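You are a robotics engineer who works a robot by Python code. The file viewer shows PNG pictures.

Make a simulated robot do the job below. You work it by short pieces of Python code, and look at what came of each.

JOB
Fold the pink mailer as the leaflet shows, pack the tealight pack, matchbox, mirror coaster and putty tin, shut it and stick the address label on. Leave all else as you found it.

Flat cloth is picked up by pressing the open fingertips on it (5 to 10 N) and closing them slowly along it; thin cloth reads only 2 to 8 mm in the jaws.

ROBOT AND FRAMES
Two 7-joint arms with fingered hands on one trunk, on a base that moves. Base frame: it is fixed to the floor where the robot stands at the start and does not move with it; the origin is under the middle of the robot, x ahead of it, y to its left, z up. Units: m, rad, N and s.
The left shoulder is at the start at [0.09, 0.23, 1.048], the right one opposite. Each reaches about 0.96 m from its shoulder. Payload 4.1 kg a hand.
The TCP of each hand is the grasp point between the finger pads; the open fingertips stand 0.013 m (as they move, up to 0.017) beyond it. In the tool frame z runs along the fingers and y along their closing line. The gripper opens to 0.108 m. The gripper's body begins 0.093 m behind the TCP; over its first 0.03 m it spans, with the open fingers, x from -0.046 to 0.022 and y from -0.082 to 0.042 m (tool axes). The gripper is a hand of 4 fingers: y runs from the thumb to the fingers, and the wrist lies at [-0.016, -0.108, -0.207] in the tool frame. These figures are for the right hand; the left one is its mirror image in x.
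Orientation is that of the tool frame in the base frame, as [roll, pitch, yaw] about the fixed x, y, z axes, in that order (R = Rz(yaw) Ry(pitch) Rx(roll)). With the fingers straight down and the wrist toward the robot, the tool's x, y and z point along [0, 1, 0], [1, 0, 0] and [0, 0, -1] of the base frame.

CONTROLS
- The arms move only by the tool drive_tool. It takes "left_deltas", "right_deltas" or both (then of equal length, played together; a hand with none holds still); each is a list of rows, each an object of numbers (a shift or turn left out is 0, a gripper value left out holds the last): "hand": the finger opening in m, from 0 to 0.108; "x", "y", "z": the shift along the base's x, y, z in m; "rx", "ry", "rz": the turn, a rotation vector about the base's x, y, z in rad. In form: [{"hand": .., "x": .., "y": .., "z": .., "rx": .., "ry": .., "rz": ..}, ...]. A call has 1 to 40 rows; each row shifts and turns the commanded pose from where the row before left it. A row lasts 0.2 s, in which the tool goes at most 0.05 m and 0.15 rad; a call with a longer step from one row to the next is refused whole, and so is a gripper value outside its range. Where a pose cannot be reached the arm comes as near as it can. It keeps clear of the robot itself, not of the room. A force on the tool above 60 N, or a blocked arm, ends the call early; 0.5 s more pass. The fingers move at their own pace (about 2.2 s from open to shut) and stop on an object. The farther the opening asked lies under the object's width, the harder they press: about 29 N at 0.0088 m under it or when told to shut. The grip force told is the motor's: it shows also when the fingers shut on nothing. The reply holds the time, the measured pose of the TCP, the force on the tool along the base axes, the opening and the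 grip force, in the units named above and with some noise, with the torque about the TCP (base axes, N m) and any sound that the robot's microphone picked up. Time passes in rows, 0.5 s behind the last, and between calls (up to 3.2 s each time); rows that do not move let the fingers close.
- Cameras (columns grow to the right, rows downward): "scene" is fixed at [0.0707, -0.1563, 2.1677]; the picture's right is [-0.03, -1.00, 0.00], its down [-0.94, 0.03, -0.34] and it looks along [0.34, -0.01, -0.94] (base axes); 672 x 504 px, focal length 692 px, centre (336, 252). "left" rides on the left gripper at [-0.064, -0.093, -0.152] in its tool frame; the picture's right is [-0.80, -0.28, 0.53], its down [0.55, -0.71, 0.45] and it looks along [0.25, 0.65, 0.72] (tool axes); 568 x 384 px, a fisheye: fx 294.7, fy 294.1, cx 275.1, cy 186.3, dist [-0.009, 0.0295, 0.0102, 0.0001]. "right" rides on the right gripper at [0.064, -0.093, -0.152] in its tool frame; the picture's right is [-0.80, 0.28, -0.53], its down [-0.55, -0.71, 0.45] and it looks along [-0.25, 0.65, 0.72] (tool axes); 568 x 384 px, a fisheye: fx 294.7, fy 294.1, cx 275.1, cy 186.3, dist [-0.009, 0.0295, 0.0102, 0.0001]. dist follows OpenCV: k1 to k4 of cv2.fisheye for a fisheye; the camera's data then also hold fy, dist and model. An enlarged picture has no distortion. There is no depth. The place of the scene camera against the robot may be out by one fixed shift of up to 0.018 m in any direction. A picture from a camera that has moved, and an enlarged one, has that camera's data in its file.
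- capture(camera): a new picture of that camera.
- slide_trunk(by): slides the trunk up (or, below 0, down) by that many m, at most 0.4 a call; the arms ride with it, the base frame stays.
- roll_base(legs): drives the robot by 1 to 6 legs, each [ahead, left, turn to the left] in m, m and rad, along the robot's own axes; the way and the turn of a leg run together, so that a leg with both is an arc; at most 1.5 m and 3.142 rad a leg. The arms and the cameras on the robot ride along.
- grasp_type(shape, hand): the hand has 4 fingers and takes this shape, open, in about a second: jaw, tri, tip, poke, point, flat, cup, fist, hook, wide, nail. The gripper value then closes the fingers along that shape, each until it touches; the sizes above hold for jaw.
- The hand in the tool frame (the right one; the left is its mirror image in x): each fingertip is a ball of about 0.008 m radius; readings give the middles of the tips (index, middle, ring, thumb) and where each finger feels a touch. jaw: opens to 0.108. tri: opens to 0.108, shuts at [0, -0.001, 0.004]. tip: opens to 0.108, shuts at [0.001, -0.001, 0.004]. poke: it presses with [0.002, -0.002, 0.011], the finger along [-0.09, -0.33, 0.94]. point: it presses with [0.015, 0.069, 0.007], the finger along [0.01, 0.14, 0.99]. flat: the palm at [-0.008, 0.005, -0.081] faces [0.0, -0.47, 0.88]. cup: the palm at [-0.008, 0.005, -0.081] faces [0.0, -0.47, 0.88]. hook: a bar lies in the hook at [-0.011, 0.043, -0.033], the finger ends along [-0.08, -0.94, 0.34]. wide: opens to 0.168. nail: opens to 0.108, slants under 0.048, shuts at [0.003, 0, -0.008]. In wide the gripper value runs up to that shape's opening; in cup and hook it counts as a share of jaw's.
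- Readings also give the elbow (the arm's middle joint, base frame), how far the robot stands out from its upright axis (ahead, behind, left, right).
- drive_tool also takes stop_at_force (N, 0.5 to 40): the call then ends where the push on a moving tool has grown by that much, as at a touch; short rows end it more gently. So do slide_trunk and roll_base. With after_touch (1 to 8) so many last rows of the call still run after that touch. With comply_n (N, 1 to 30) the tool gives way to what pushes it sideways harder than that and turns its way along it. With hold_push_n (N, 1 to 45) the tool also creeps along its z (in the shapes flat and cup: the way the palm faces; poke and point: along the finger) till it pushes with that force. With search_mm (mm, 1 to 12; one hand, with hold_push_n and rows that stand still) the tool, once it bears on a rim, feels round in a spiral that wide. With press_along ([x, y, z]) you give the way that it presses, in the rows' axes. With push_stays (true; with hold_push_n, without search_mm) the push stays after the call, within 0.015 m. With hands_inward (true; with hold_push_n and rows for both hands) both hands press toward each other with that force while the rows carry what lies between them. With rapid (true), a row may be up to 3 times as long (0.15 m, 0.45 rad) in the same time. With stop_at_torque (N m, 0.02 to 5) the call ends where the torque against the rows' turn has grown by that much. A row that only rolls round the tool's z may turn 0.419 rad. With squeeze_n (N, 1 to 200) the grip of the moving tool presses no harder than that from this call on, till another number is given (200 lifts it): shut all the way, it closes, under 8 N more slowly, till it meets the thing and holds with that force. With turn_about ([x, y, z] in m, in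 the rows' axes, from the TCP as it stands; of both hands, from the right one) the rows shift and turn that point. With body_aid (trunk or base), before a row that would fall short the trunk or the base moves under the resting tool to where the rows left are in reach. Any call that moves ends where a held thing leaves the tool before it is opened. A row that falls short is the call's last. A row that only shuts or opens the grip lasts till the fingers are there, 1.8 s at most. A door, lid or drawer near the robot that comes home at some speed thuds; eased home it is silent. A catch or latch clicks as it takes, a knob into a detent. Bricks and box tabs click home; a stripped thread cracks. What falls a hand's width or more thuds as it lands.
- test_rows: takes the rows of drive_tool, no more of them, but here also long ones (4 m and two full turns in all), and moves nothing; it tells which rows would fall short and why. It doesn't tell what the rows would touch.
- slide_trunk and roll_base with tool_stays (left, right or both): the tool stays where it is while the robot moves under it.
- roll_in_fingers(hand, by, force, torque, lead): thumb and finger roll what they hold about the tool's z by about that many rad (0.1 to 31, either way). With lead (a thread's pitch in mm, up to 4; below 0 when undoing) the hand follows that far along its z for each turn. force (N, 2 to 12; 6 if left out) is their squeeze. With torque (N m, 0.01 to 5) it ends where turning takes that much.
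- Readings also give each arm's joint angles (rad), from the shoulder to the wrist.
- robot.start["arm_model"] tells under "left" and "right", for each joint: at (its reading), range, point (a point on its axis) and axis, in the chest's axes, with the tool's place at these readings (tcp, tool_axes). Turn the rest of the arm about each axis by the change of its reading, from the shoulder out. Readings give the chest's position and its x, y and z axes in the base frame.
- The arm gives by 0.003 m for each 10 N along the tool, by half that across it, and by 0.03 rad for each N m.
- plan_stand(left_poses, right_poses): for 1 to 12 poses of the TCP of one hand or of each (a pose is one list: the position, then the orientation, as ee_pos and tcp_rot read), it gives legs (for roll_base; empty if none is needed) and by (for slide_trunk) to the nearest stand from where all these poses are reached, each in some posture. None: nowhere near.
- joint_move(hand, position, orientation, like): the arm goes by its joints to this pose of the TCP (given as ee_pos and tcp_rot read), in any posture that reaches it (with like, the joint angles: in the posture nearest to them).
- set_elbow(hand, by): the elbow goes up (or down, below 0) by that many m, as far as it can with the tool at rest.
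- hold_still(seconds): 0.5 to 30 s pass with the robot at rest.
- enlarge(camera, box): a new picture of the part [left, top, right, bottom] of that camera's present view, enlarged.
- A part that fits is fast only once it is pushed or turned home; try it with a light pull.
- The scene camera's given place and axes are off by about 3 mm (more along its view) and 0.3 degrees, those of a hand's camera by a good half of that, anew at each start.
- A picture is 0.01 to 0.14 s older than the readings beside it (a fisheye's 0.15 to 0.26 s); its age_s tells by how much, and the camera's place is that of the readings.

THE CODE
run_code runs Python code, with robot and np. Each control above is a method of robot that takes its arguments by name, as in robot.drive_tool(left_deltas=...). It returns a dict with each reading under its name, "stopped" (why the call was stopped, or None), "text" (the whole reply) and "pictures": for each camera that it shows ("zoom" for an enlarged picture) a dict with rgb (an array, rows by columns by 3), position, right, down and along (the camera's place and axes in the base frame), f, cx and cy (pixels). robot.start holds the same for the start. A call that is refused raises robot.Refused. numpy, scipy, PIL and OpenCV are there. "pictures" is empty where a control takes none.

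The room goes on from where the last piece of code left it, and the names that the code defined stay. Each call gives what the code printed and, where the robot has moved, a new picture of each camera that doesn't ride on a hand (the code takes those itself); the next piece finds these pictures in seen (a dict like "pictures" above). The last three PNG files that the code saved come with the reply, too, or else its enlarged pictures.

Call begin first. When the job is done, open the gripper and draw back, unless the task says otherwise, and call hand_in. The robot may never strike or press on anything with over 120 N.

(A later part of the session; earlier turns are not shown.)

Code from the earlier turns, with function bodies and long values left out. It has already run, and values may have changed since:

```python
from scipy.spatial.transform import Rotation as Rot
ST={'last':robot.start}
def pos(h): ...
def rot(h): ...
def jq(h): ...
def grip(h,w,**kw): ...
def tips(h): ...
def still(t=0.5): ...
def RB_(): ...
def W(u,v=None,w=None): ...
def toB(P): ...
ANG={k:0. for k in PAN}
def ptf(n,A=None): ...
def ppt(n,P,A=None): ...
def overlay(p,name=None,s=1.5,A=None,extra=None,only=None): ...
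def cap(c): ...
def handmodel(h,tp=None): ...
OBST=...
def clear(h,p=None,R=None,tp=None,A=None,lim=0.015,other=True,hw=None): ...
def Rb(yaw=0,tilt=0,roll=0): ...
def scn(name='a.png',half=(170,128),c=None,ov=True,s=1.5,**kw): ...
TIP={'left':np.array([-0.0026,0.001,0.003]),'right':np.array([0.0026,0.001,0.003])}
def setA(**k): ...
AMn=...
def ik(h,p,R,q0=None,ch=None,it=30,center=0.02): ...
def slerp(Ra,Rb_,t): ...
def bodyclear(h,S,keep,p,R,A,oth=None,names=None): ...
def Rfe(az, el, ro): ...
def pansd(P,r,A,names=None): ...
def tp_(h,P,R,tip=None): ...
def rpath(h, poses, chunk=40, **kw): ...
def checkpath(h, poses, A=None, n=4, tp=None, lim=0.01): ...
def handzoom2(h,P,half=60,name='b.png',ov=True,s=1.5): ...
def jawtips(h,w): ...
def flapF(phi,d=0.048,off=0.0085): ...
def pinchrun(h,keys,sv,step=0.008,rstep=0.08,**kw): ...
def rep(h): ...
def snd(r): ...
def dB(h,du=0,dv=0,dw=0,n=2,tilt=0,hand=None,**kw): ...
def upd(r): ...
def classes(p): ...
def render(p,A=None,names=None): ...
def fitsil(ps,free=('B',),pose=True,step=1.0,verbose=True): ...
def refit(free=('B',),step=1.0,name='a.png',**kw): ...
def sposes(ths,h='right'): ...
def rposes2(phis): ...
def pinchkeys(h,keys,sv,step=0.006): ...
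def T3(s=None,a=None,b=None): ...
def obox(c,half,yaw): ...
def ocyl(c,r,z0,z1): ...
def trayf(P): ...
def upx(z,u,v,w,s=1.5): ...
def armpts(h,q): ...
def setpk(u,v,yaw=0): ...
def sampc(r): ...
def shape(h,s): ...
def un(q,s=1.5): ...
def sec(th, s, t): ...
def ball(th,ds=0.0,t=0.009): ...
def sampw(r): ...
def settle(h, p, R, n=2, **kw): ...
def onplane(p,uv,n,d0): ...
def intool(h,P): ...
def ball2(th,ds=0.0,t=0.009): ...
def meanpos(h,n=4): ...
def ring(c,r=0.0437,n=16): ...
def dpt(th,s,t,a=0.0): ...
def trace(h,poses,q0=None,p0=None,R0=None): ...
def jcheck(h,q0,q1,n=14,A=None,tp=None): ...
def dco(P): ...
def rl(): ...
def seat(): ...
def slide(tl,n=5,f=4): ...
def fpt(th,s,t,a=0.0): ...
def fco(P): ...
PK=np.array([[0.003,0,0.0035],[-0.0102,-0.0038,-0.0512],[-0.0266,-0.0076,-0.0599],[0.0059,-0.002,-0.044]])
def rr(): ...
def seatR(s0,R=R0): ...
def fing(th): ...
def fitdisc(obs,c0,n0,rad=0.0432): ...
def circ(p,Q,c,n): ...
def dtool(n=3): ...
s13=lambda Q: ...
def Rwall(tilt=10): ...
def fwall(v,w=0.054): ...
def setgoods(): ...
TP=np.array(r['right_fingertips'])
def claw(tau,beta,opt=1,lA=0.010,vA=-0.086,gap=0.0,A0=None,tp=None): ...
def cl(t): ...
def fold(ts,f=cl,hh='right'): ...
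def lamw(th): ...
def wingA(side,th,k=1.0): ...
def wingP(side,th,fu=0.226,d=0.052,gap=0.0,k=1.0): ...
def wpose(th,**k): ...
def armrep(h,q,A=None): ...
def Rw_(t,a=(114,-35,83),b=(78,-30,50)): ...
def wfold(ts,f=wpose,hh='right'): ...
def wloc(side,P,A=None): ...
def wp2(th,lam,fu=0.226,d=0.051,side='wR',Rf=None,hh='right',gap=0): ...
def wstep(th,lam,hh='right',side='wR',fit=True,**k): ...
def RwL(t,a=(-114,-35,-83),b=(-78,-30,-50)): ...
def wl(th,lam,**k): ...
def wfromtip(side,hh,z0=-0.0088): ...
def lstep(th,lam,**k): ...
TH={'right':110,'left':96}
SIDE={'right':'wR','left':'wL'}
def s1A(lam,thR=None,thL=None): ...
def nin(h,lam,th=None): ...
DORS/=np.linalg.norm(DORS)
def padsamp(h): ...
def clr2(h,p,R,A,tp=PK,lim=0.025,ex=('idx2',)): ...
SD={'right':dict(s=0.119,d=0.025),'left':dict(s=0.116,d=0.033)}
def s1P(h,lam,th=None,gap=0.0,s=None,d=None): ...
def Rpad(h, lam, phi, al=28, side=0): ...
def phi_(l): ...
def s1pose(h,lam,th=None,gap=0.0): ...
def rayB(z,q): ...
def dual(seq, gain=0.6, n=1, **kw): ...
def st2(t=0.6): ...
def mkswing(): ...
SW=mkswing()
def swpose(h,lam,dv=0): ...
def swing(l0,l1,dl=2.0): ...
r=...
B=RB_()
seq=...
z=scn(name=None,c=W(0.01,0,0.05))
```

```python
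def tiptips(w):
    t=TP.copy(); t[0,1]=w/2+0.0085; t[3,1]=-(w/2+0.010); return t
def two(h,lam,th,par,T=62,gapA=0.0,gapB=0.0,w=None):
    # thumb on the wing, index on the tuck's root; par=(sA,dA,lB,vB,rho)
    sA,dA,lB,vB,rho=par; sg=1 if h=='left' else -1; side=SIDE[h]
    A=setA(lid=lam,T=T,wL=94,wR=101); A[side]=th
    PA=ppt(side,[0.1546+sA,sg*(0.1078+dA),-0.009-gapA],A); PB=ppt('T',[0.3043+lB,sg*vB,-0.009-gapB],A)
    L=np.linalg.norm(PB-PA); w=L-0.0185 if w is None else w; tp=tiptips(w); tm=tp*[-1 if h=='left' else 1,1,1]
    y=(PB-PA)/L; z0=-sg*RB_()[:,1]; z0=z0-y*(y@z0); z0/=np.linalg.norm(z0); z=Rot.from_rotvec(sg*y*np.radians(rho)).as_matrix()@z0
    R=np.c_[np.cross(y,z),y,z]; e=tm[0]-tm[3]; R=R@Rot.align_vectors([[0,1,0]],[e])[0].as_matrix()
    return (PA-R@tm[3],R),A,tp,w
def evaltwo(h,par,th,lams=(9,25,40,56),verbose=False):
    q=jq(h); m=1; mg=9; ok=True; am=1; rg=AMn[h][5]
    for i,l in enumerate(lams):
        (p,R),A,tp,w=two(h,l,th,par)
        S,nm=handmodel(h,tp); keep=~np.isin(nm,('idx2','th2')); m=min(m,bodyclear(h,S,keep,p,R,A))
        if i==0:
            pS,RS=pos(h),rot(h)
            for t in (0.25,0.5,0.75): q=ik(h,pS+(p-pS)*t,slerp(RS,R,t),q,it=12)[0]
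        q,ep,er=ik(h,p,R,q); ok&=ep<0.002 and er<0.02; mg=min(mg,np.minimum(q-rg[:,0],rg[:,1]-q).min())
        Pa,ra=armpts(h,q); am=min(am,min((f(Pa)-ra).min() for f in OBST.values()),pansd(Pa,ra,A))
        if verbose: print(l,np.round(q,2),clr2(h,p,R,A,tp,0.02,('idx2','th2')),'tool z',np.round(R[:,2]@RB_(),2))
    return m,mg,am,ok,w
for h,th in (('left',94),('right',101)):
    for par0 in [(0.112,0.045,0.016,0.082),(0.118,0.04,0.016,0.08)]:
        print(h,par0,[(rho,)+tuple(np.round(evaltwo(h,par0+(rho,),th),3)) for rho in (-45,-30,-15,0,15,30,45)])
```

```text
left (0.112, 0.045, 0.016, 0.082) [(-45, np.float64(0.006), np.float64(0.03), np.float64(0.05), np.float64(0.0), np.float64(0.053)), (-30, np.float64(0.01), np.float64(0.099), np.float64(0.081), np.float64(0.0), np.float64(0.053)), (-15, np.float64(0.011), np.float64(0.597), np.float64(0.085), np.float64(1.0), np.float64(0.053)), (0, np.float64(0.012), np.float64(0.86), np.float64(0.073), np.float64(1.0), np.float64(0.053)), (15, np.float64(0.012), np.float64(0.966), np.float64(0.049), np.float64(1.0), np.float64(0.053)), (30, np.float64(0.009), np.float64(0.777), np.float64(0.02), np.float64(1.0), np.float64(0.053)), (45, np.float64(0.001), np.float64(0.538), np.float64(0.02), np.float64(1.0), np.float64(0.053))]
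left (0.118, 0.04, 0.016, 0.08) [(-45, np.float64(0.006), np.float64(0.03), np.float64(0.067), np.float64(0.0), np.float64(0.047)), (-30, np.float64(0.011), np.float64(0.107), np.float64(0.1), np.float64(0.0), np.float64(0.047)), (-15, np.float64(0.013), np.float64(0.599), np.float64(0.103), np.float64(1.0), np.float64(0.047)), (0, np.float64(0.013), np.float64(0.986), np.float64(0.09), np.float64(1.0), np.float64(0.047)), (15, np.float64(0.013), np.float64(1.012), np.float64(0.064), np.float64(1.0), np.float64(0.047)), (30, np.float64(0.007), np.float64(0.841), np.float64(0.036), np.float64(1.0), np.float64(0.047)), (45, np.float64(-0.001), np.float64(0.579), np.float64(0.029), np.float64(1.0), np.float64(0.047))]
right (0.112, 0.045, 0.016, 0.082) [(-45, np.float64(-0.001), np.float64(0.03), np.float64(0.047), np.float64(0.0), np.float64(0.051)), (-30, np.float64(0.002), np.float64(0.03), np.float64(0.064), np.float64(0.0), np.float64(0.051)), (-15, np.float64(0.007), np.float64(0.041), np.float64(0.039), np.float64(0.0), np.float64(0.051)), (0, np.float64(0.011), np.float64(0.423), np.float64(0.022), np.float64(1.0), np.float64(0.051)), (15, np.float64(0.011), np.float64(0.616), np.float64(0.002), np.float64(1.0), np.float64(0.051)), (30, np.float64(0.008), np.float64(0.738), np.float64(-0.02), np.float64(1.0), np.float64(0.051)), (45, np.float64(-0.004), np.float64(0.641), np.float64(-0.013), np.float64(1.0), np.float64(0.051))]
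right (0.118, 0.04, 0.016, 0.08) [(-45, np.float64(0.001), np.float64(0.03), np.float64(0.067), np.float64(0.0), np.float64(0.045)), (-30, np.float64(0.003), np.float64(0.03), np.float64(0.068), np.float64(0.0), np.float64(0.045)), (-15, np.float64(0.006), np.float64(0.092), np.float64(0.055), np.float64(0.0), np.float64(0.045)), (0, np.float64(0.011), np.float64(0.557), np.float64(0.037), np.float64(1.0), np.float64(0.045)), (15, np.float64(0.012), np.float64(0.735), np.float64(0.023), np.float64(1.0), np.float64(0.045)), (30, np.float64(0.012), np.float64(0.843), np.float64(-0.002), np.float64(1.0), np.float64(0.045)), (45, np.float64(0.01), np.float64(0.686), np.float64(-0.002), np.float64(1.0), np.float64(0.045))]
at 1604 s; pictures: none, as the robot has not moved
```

```python
PAR=(0.114,0.044,0.017,0.080,-3)
print(evaltwo('left',PAR,94,verbose=True))
TH.update(right=101,left=94); SD['right']=dict(s=0.112,d=0.042)
RR1=Rfe(88,-32,65)
def rpose(lam,th=None,gap=0.0): return tp_('right',s1P('right',lam,th,gap),Rfe(88,-32,65))
for l in (9,25,40,56): print(l,clr2('right',*rpose(l),s1A(l)),'dorsal',round(float(nin('right',l)@(RR1@DORS)),2))
preR=[(rpose(9.5,82,0.05)[0],RR1),rpose(9.5,82,0.012)]
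okR=checkpath('right',preR,tp=PK,lim=0.03); q=trace('right',preR+[rpose(9.5),rpose(30),rpose(56)]); print(armrep('right',q))
(pL0,RL0),A_,tpL,wL_=two('left',9.5,94,PAR,T=58)
print(wL_)
```

```text
9 [ 0.81  0.71 -1.02  1.05 -0.03  1.09  1.57] {'lid': (20, 'idx1'), 'T': (13, 'idx1')} tool z [-0.24 -0.89 -0.39]
25 [ 0.71  0.73 -0.96  1.18 -0.11  1.07  1.31] {'lid': (20, 'idx1'), 'T': (13, 'idx1')} tool z [-0.12 -0.89 -0.44]
40 [ 0.63  0.73 -0.91  1.25 -0.19  1.08  1.06] {'lid': (20, 'idx1'), 'T': (13, 'idx1')} tool z [-0.   -0.89 -0.46]
56 [ 0.56  0.71 -0.88  1.26 -0.29  1.12  0.78] {'lid': (20, 'idx1'), 'T': (13, 'idx1')} tool z [ 0.13 -0.89 -0.44]
(np.float64(0.012178279872786546), np.float64(0.8839835367886872), np.float64(0.08398985130204303), np.True_, np.float64(0.05179633894277903))
9 {'wR': (12, 'idx1')} dorsal 0.37
25 {'wR': (12, 'idx1')} dorsal 0.38
40 {'wR': (11, 'idx1')} dorsal 0.37
56 {'sR': (25, 'th1'), 'wR': (11, 'idx1')} dorsal 0.34
path right {'wR': (10, 'idx2', 1)} margin 0.52 arm 0.119  
[ 0.534 -0.048  1.004] [ 0.53  0.9  -0.86  1.63  0.57  0.22  1.3 ] err 0.000 mg 0.52
[ 0.525 -0.011  1.003] [ 0.49  0.81 -0.79  1.69  0.55  0.11  1.24] err 0.000 mg 0.83
[0.518 0.015 1.003] [ 0.46  0.75 -0.76  1.72  0.53  0.04  1.21] err 0.000 mg 0.79
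[0.486 0.011 0.975] [ 0.36  0.74 -0.74  1.76  0.5   0.06  1.17] err 0.000 mg 0.75
[0.462 0.008 0.927] [ 0.29  0.72 -0.76  1.72  0.48  0.14  1.11] err 0.000 mg 0.77
([('table', 0.081), ('tray', 0.093)], 0.365)
0.052870745008970085
at 1604 s; pictures: none, as the robot has not moved
```

```python
Lv=RB_()[:,1]
(pL0,RL0),A_,tpL,wL_=two('left',9.5,94,PAR,T=59,w=0.052)
out=(pL0+Lv*0.10+[0,0,0.006],RL0)
pl=[(pos('left')+Lv*0.06,rot('left')),out]
if checkpath('left',pl,tp=PK,lim=0.03) and okR:
    r=rpath('left',pl); snd(r); shape('left','tip'); r=grip('left',0.052); r=still(0.6); print(r['left_fingertips'],r['left_grip_width'])
    r=rpath('right',preR,step=0.03); snd(r); settle('right',*preR[-1])
    tpL=np.array(r['left_fingertips'])*[-1,1,1]
    rdyL=(pL0+Lv*0.030+[0,0,0.006],RL0)
    print(clear('left',*rdyL,tp=tpL,lim=0.02),[clear('left',pL0+Lv*k+[0,0,0.006],RL0,tp=tpL,A=setA(wL=94),lim=0.01) for k in (0.02,0.01,0)])
```

```text
path left {} margin 0.39 arm 0.169  
[[0.0001, 0.034, 0.0041], [0.0102, -0.0036, -0.0506], [0.0267, -0.0084, -0.0597], [0.0029, -0.0335, 0.0028]] 0.0514
{'lid': (16, 'idx2'), 'wL': (5, 'th2'), 'T': (6, 'idx2')} [{'T': (3, 'idx2')}, {'wL': (8, 'th2'), 'T': (3, 'idx2')}, {'wL': (-2, 'th2'), 'T': (3, 'idx2')}]
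at 1620 s; pictures: scene
```

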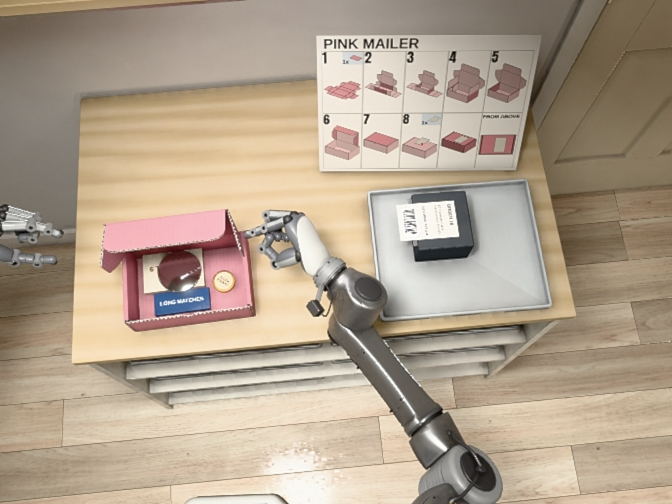

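```python
r=grip('left',0.056); r=still(0.6); tpL=np.array(r['left_fingertips'])*[-1,1,1]; print(tpL)
def tiptips(w): return tpL.copy()
(pL0,RL0),A_,_,w_=two('left',ANG['lid'],94,PAR,T=58)
print(w_+0.0185,np.linalg.norm(tpL[0]-tpL[3]))
rdyL=(pL0+Lv*0.034+[0,0,0.007],RL0)
if checkpath('left',[rdyL],tp=tpL,lim=0.02):
    r=rpath('left',[rdyL],step=0.015); snd(r); settle('left',*rdyL)
    z=refit(('lid','wL','wR','T'),step=0.3); handzoom2('left',ppt('lid',[0.29,0.11,0.02]),half=110,name='b.png')
    print(wloc('wL',tips('left')[3]),wloc('T',tips('left')[0]),wloc('wR',tips('right')[0]))
```

```text
[[-0.0008  0.0361  0.0042]
 [-0.0102 -0.0036 -0.0506]
 [-0.0267 -0.0084 -0.0597]
 [-0.003  -0.0357  0.003 ]]
0.07137074500896984 0.07184371928011522
path left {'lid': (19, 'idx2', 0), 'wL': (9, 'th2', 0), 'T': (10, 'idx2', 0)} margin 0.79 arm 0.156  
sil [0.489 0.124] 0.1107 {'lid': np.float64(9.5), 'wL': np.float64(69.3), 'wR': np.float64(81.8), 'T': np.float64(55.8)}
[ 0.2754  0.1621 -0.0224] [ 0.324   0.1141 -0.0153] [ 0.2674 -0.1519 -0.0203]
at 1625 s; pictures: scene, a.png, b.png
```

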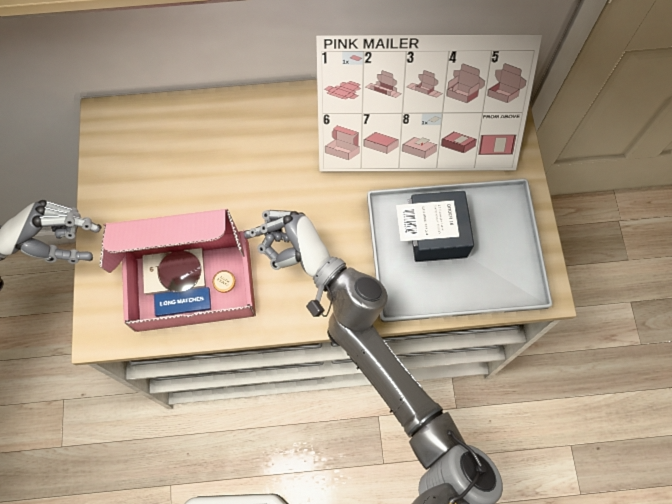

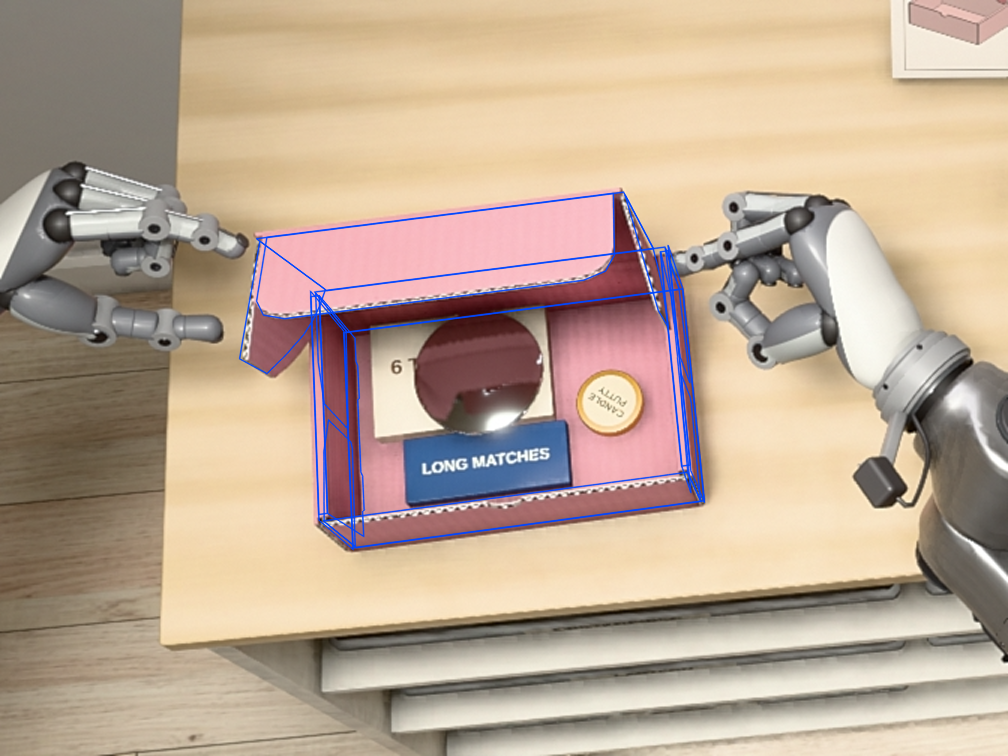

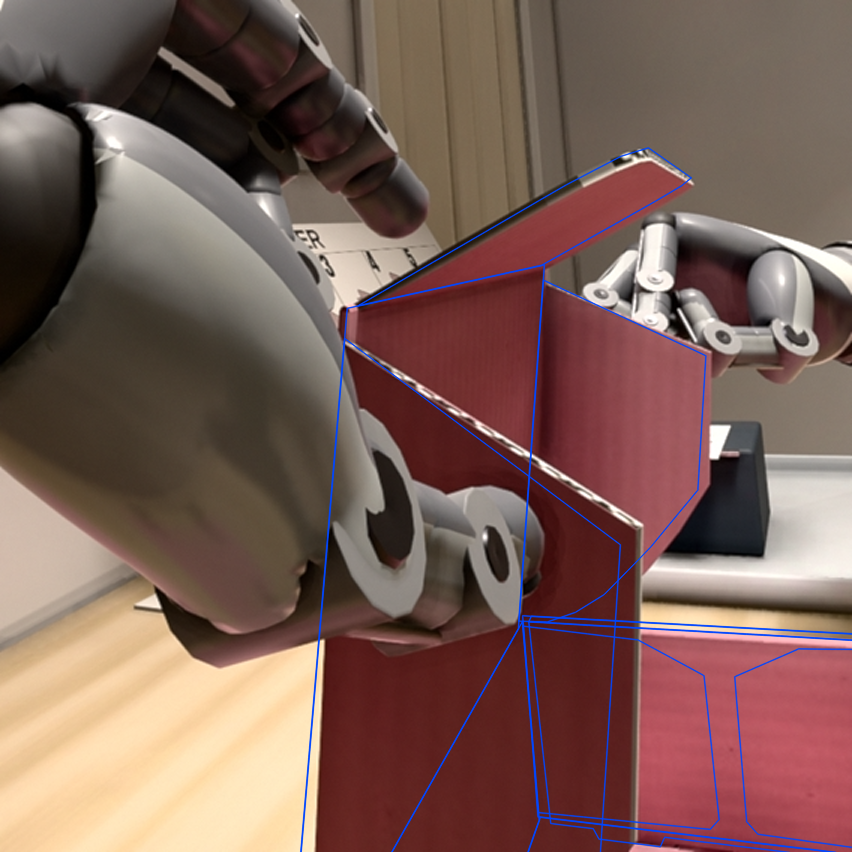

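```python
L0=ANG['lid']; CMD={'left':rdyL,'right':preR[-1]}
dual({'left':[(pL0+Lv*0.024+[0,0,0.003],RL0)],'right':[rpose(L0,82,0.004)]},n=3); st2(0.5)
dual({'left':[(pL0+Lv*0.010+[0,0,0.003],RL0)],'right':[rpose(L0,90)]},n=4); st2(0.5)
dual({'left':[(pL0+[0,0,0.001],RL0)],'right':[rpose(L0,100)]},n=4); r=st2(0.6)
print(r['left_fingertips'],r['right_fingertips'][0])
ANG.update(wL=94,wR=100)
z=refit(('lid','wL','wR'),step=0.3); handzoom2('left',ppt('lid',[0.26,0.11,0.02]),half=140,name='b.png'); handzoom2('right',W(0.03,-0.11,0.12),half=140,name='c.png')
print(wloc('wL',tips('left')[3]),wloc('T',tips('left')[0]),wloc('wR',tips('right')[0]))
```

```text
left F [-0.08  0.06  0.  ] tip [0.0428 0.1051 0.2449] err [0.4 1.3 1.1] []
   right F [-0.3  -0.17 -0.32] tip [ 0.0214 -0.1255  0.1814] err [ 2.   0.9 -0.4] []
   left F [-0.14  0.18  0.22] tip [0.0422 0.0895 0.2434] err [-0.2 -0.3 -0.4] [None, None, None, [0.0157, 0.116, 0.1848]]
   right F [-0.42 -0.74 -0.19] tip [ 0.0183 -0.116   0.1809] err [-0.8 -0.7 -0.9] [[0.0221, -0.1084, 0.1814], None, None, None]
   left F [-0.33 -0.19  1.49] tip [0.0388 0.083  0.2385] err [-0.8  0.9 -0.9] [[0.0374, 0.082, 0.2324], None, None, [0.0166, 0.1061, 0.1871]]
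   right F [ 0.3  -0.84 -0.23] tip [ 0.0162 -0.1082  0.1818] err [-0.6  0.1  0.9] [[0.0211, -0.0995, 0.1817], None, None, None]
[[-0.0006, 0.032, 0.0038], [0.0093, -0.0044, -0.0573], [0.0264, -0.0072, -0.0657], [0.0021, -0.0324, 0.0019]] [0.0027, -0.0003, 0.0037]
sil [0.4888 0.1252] 0.1087 {'lid': np.float64(9.6), 'wL': np.float64(95.0), 'wR': np.float64(100.3)}
[ 0.2722  0.151  -0.009 ] [ 0.3236  0.0819 -0.0053] [ 0.267  -0.1506 -0.0093]
at 1630 s; pictures: scene, a.png, b.png, c.png
```

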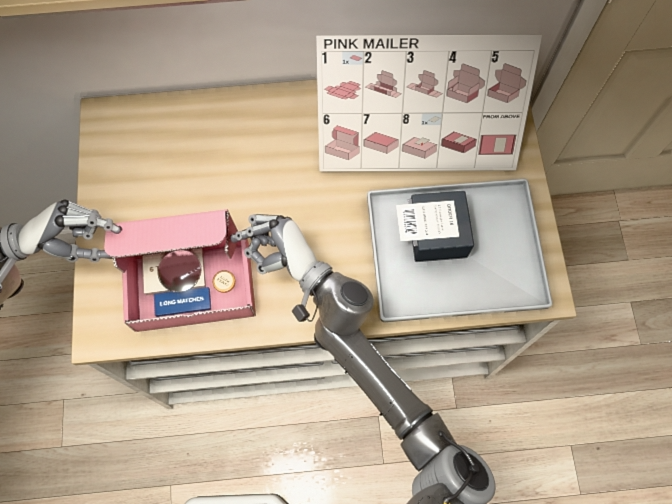

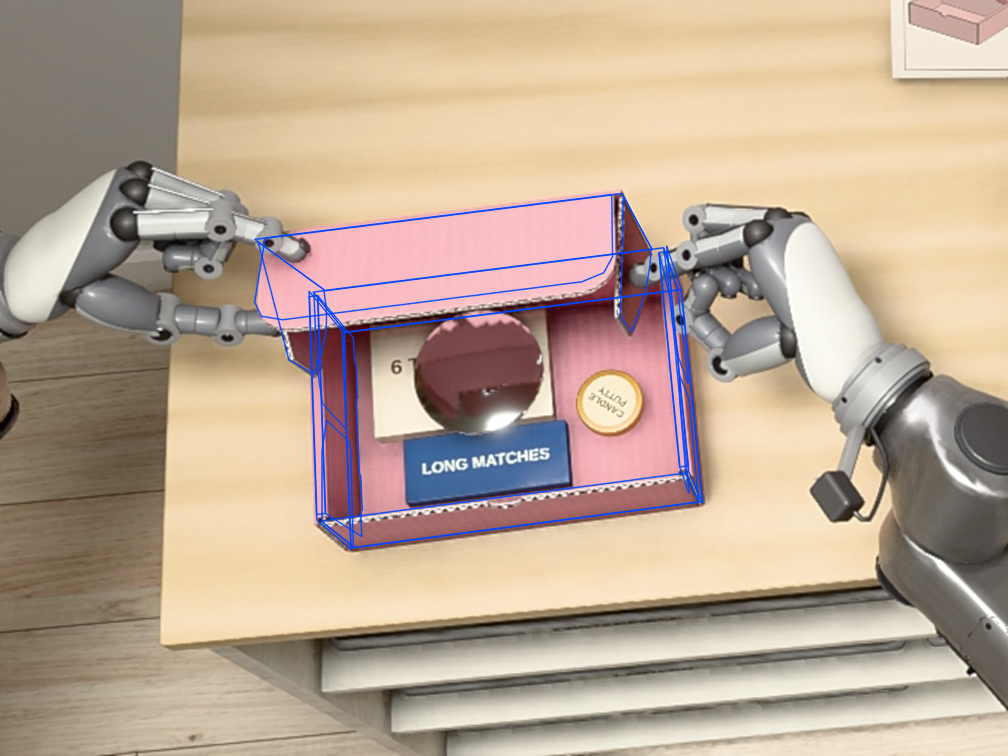

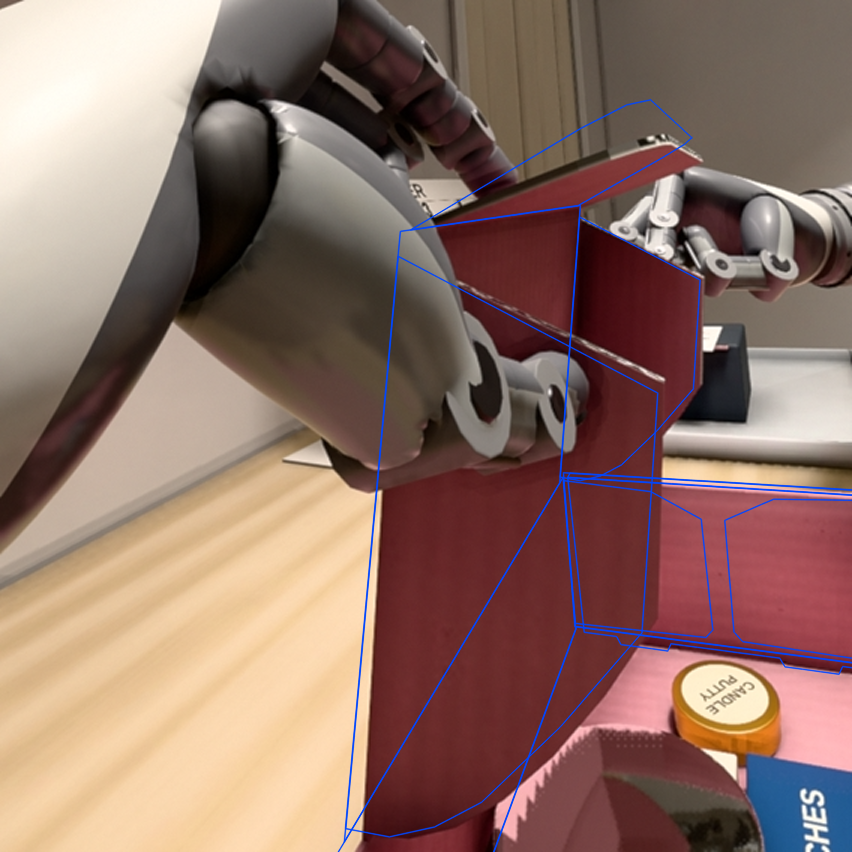

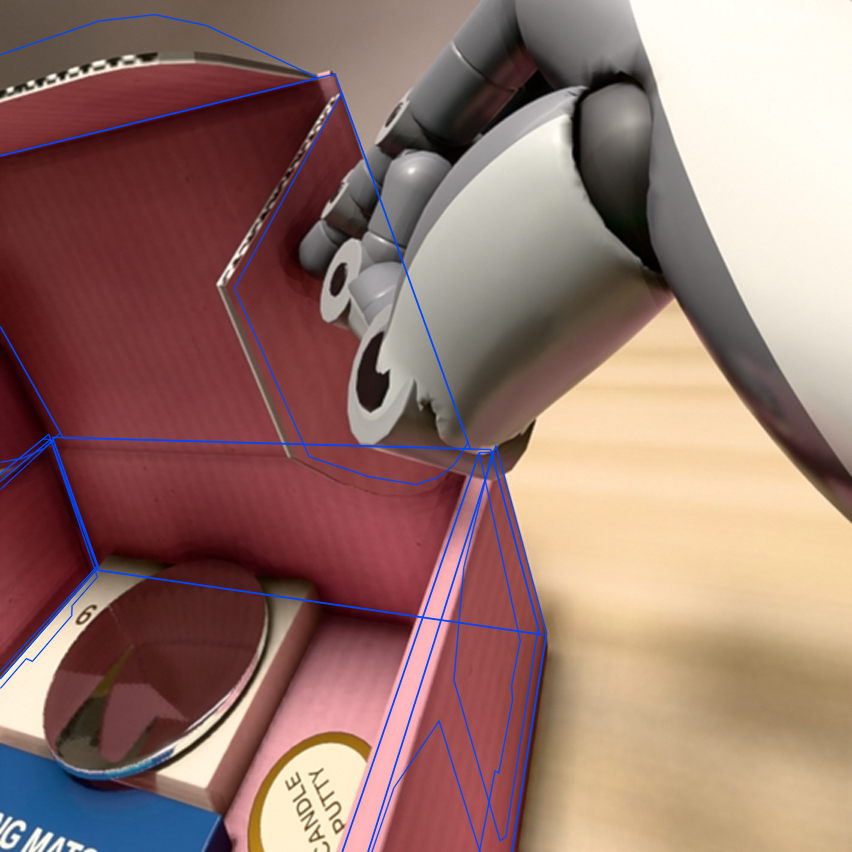

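```python
def lidframe(lam):
    Rn,t=ptf('lid',setA(lid=lam)); return RB_()@Rn,W(t)
def rigid(pose,l0,l1):
    Ra,ta=lidframe(l0); Rb2,tb=lidframe(l1); D=Rb2@Ra.T; return (D@(pose[0]-ta)+tb,D@pose[1])
REF=dict(lam=ANG['lid'],L=CMD['left'])
def swing(l0,l1,dl=2.0,lead=0):
    ls=np.linspace(l0,l1,int(np.ceil(abs(l1-l0)/dl))+1)[1:]
    r=dual({'left':[rigid(REF['L'],REF['lam'],l) for l in ls],'right':[rpose(l-lead,100) for l in ls]},gain=0.4); r=st2(0.5); ANG['lid']=l1-lead
    print('  fingers',r['left_fingertips'][::3],r['right_fingertips'][0]); return r
def look1(names=('a.png','b.png','c.png')):
    z=scn(name=None,c=W(0.01,0,0.05)); fitsil(z,('lid','T'),pose=True,step=0.4); overlay(z,'a.png'); setgoods()
    print('thumb',wloc('wL',tips('left')[3]),'idx',wloc('T',tips('left')[0]),'right',wloc('wR',tips('right')[0]))
    handzoom2('left',W(0.02,0.11,0.11),half=150,name='b.png'); handzoom2('right',W(0.02,-0.11,0.10),half=140,name='c.png')
ANG['T']=66
r=swing(REF['lam'],20,lead=1)
if max(np.linalg.norm(r['left_mean force']),np.linalg.norm(r['right_mean force']))<6: r=swing(20,32,lead=2)
look1()
```

```text
left F [0.77 1.02 1.6 ] tip [0.0095 0.0826 0.2309] err [-1.3  1.6  0. ] [[0.0099, 0.0817, 0.2239], None, None, [-0.0029, 0.106, 0.1731]]
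   right F [-0.03 -0.81  0.13] tip [ 0.0013 -0.1099  0.1713] err [ 0.5 -1.1  0.4] [[0.0048, -0.1005, 0.1703], None, None, None]
  fingers [[-0.0012, 0.0327, 0.0034], [0.0027, -0.0341, 0.002]] [0.0034, 0.0008, 0.0028]
   left F [0.46 1.82 2.89] tip [-0.0184  0.0794  0.2152] err [ 0.3 -0.9  0.9] [[-0.0174, 0.0801, 0.2084], None, None, [-0.0195, 0.1035, 0.1557]]
   right F [-0.97 -1.34 -0.16] tip [-0.0144 -0.1072  0.1566] err [-1.1  1.1  2.7] [[-0.0083, -0.0992, 0.1586], None, None, None]
  fingers [[-0.0002, 0.0337, 0.0036], [0.0027, -0.0341, 0.002]] [0.0021, 0.0023, 0.0043]
sil [0.487  0.1256] 0.1049 {'lid': np.float64(29.9), 'T': np.float64(66.8)}
thumb [ 0.2698  0.1532 -0.0073] idx [ 0.3245  0.0787 -0.0093] right [ 0.2674 -0.1466 -0.0071]
at 1635 s; pictures: scene, a.png, b.png, c.png
```

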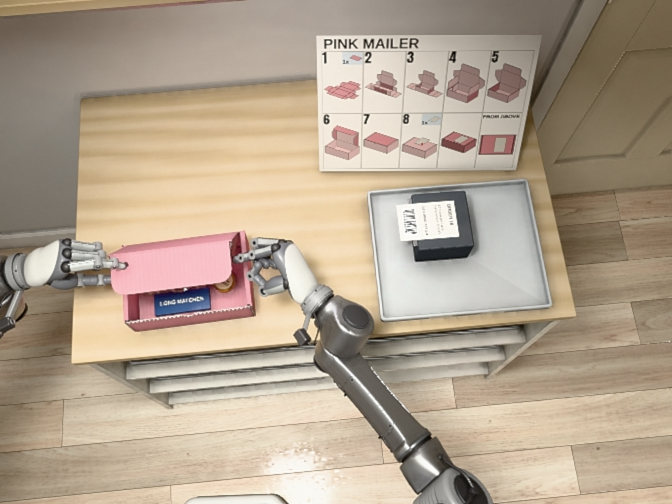

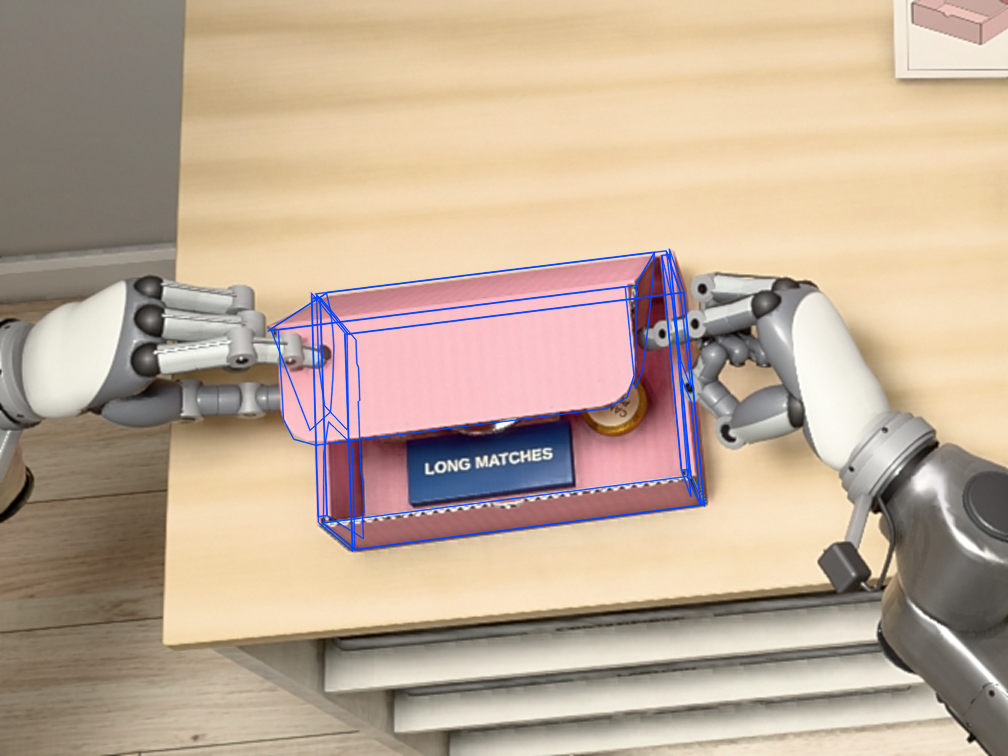

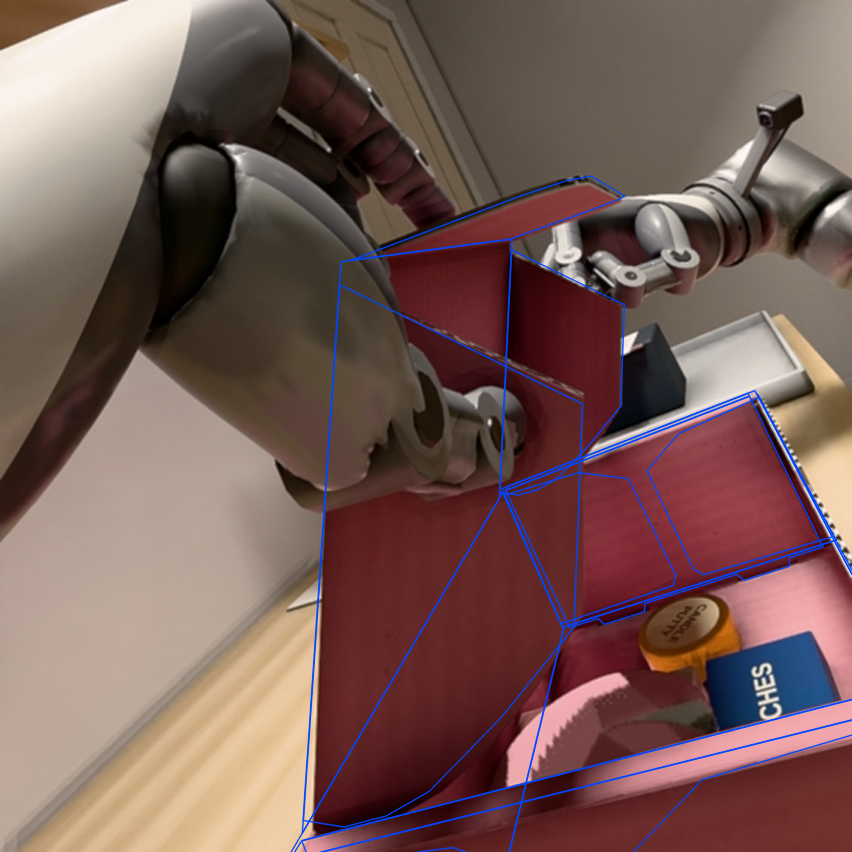

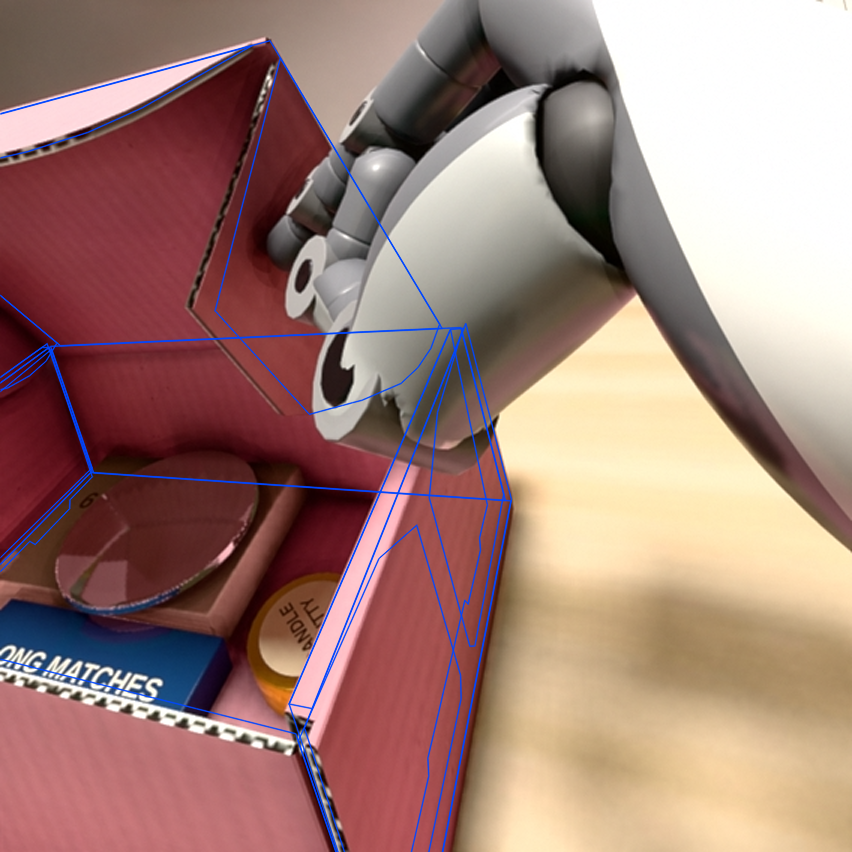

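```python
r=swing(32,42,lead=2)
if max(np.linalg.norm(r['left_mean force']),np.linalg.norm(r['right_mean force']))<6.5: r=swing(42,52,lead=2)
look1()
```

```text
left F [-0.19  1.26  2.78] tip [-0.039   0.0797  0.1962] err [ 0.8 -0.2 -0.1] [[-0.0365, 0.0785, 0.1905], None, None, [-0.0297, 0.1031, 0.1379]]
   right F [-0.03 -1.   -0.02] tip [-0.0341 -0.1083  0.1337] err [-0.7  2.3 -1.2] [[-0.0295, -0.0986, 0.1329], None, None, None]
  fingers [[-0.0002, 0.0337, 0.0036], [0.0027, -0.0341, 0.002]] [0.0031, -0.0055, 0.0002]
   left F [-0.81  1.29  2.03] tip [-0.0592  0.0796  0.175 ] err [-0.1 -0.3 -0.2] [[-0.057, 0.0789, 0.1683], None, None, [-0.039, 0.1039, 0.1167]]
   right F [ 0.08 -0.85  0.44] tip [-0.0444 -0.1117  0.1161] err [ 1.1 -0.3  0.2] [[-0.0408, -0.1019, 0.1152], None, None, None]
  fingers [[-0.0005, 0.0348, 0.0032], [0.0027, -0.0341, 0.002]] [0.0041, -0.0083, -0.0015]
sil [0.4869 0.1255] 0.104 {'lid': np.float64(51.0), 'T': np.float64(67.0)}
thumb [ 0.2705  0.1517 -0.0079] idx [ 0.3221  0.0796 -0.0117] right [ 0.273  -0.1541 -0.0123]
at 1639 s; pictures: scene, a.png, b.png, c.png
```

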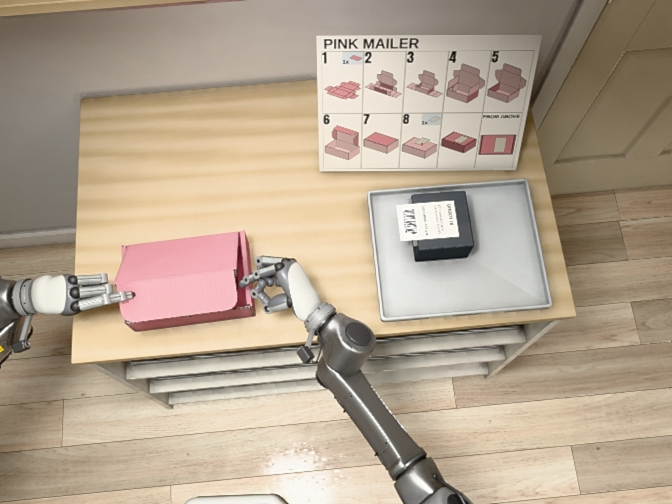

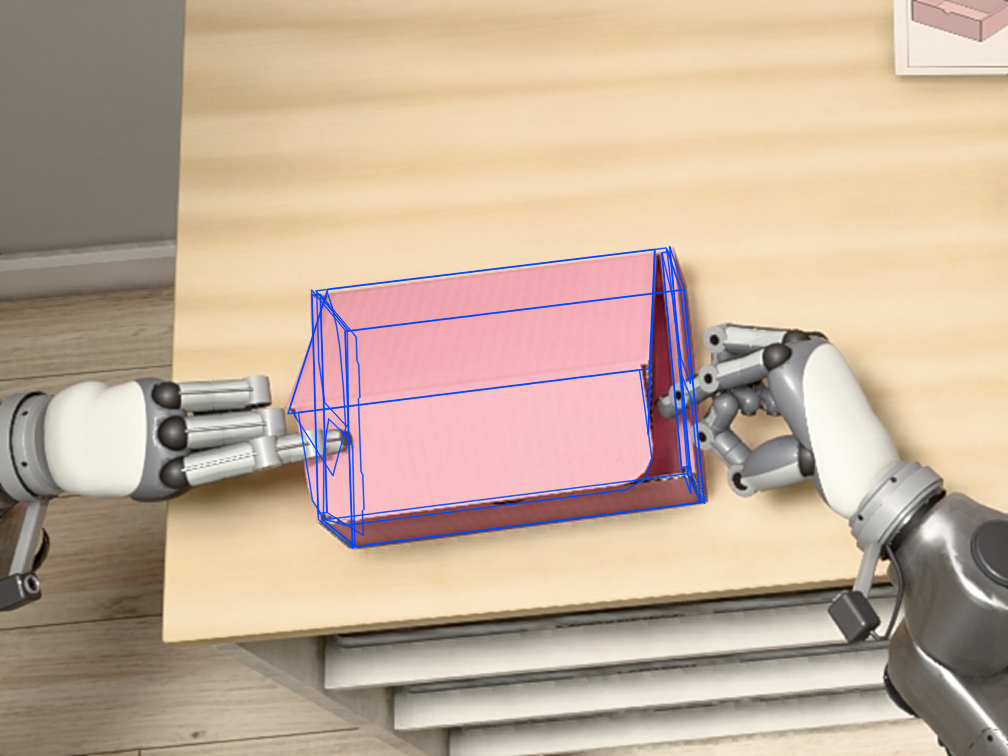

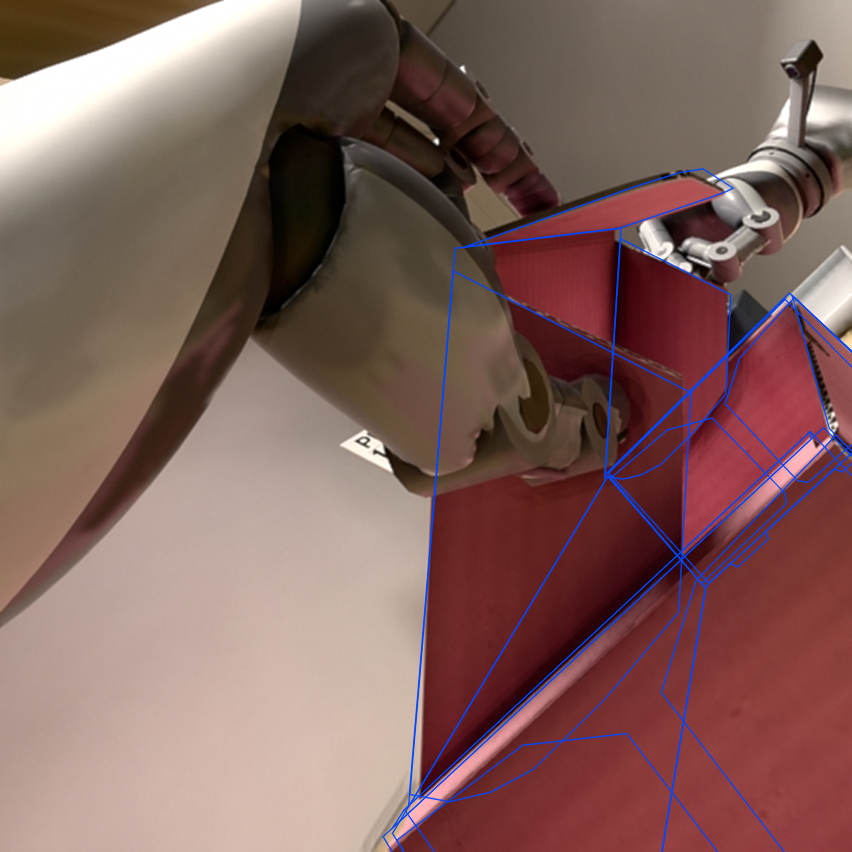

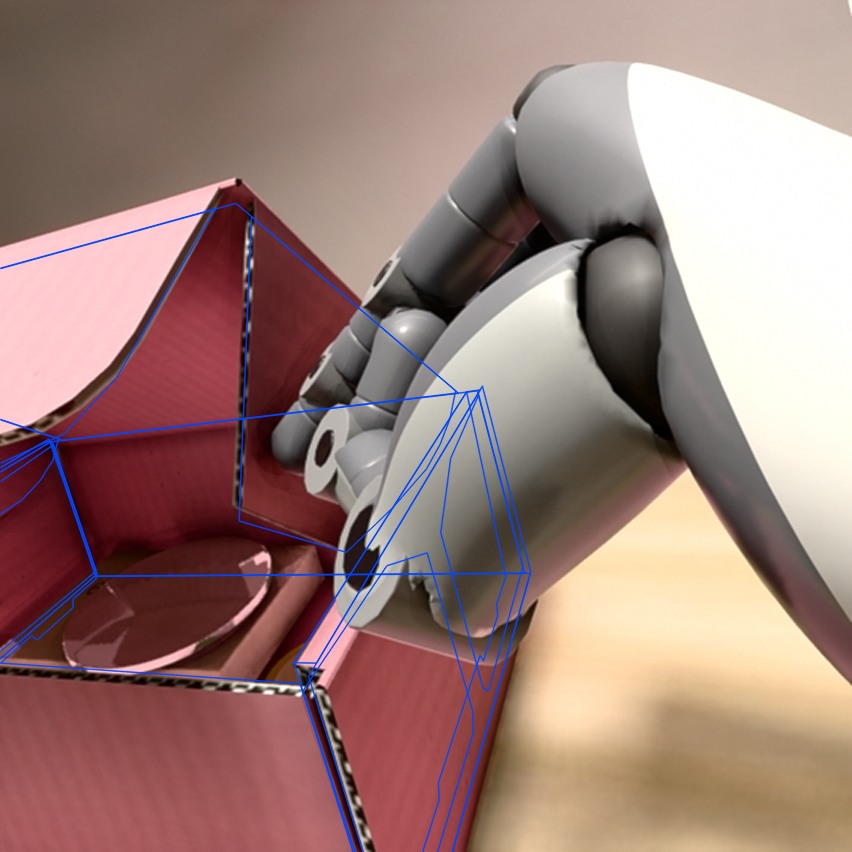

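```python
ANG.update(lid=49.5,wR=90,T=66)
Rv=RB_()[:,1]
r=rpath('right',[(pos('right')-Rv*0.03,rot('right'))],step=0.008); snd(r)
pr=[(W(-0.06,-0.20,0.20),slerp(rot('right'),Rb(25,10,0),0.5)),(W(-0.10,-0.14,0.26),Rb(20,10,0))]
ok=checkpath('right',pr,tp=PK,lim=0.04); trace('right',pr)
print(clear('right',*pr[-1],tp=tiptips(0)*0+np.array([[0,0.062,0.004],[-0.01,0,-0.05],[-0.027,0,-0.06],[0,-0.062,0.002]]),lim=0.05))
if ok:
    r=rpath('right',pr); snd(r); shape('right','tip'); grip('right',0.038); r=still(0.8)
    tpR=np.array(r['right_fingertips']); print(tpR,r['left_mean force'],r['left_fingertips'][::3])
    z=scn(name=None,c=W(0.01,0,0.05)); overlay(z,'a.png'); handzoom2('right',W(-0.05,0,0.12),half=170,name='b.png')
```

```text
path right {'wR': (33, 'idx2', 0)} margin 0.12 arm 0.092  
[ 0.448 -0.08   1.023] [ 0.7   1.3  -1.15  1.97 -0.05 -0.09  1.82] err 0.000 mg 0.55
[ 0.402 -0.024  1.083] [ 1.44  1.28 -1.65  2.39  0.53 -0.88  1.45] err 0.000 mg 0.12
{}
[[ 0.0007  0.0267  0.0046]
 [-0.0095 -0.0034 -0.0515]
 [-0.0267 -0.0069 -0.0606]
 [-0.0022 -0.0276  0.0021]] [-0.62, 0.8, 1.63] [[0.0002, 0.034, 0.0043], [0.003, -0.0347, 0.0026]]
at 1649 s; pictures: scene, a.png, b.png
```

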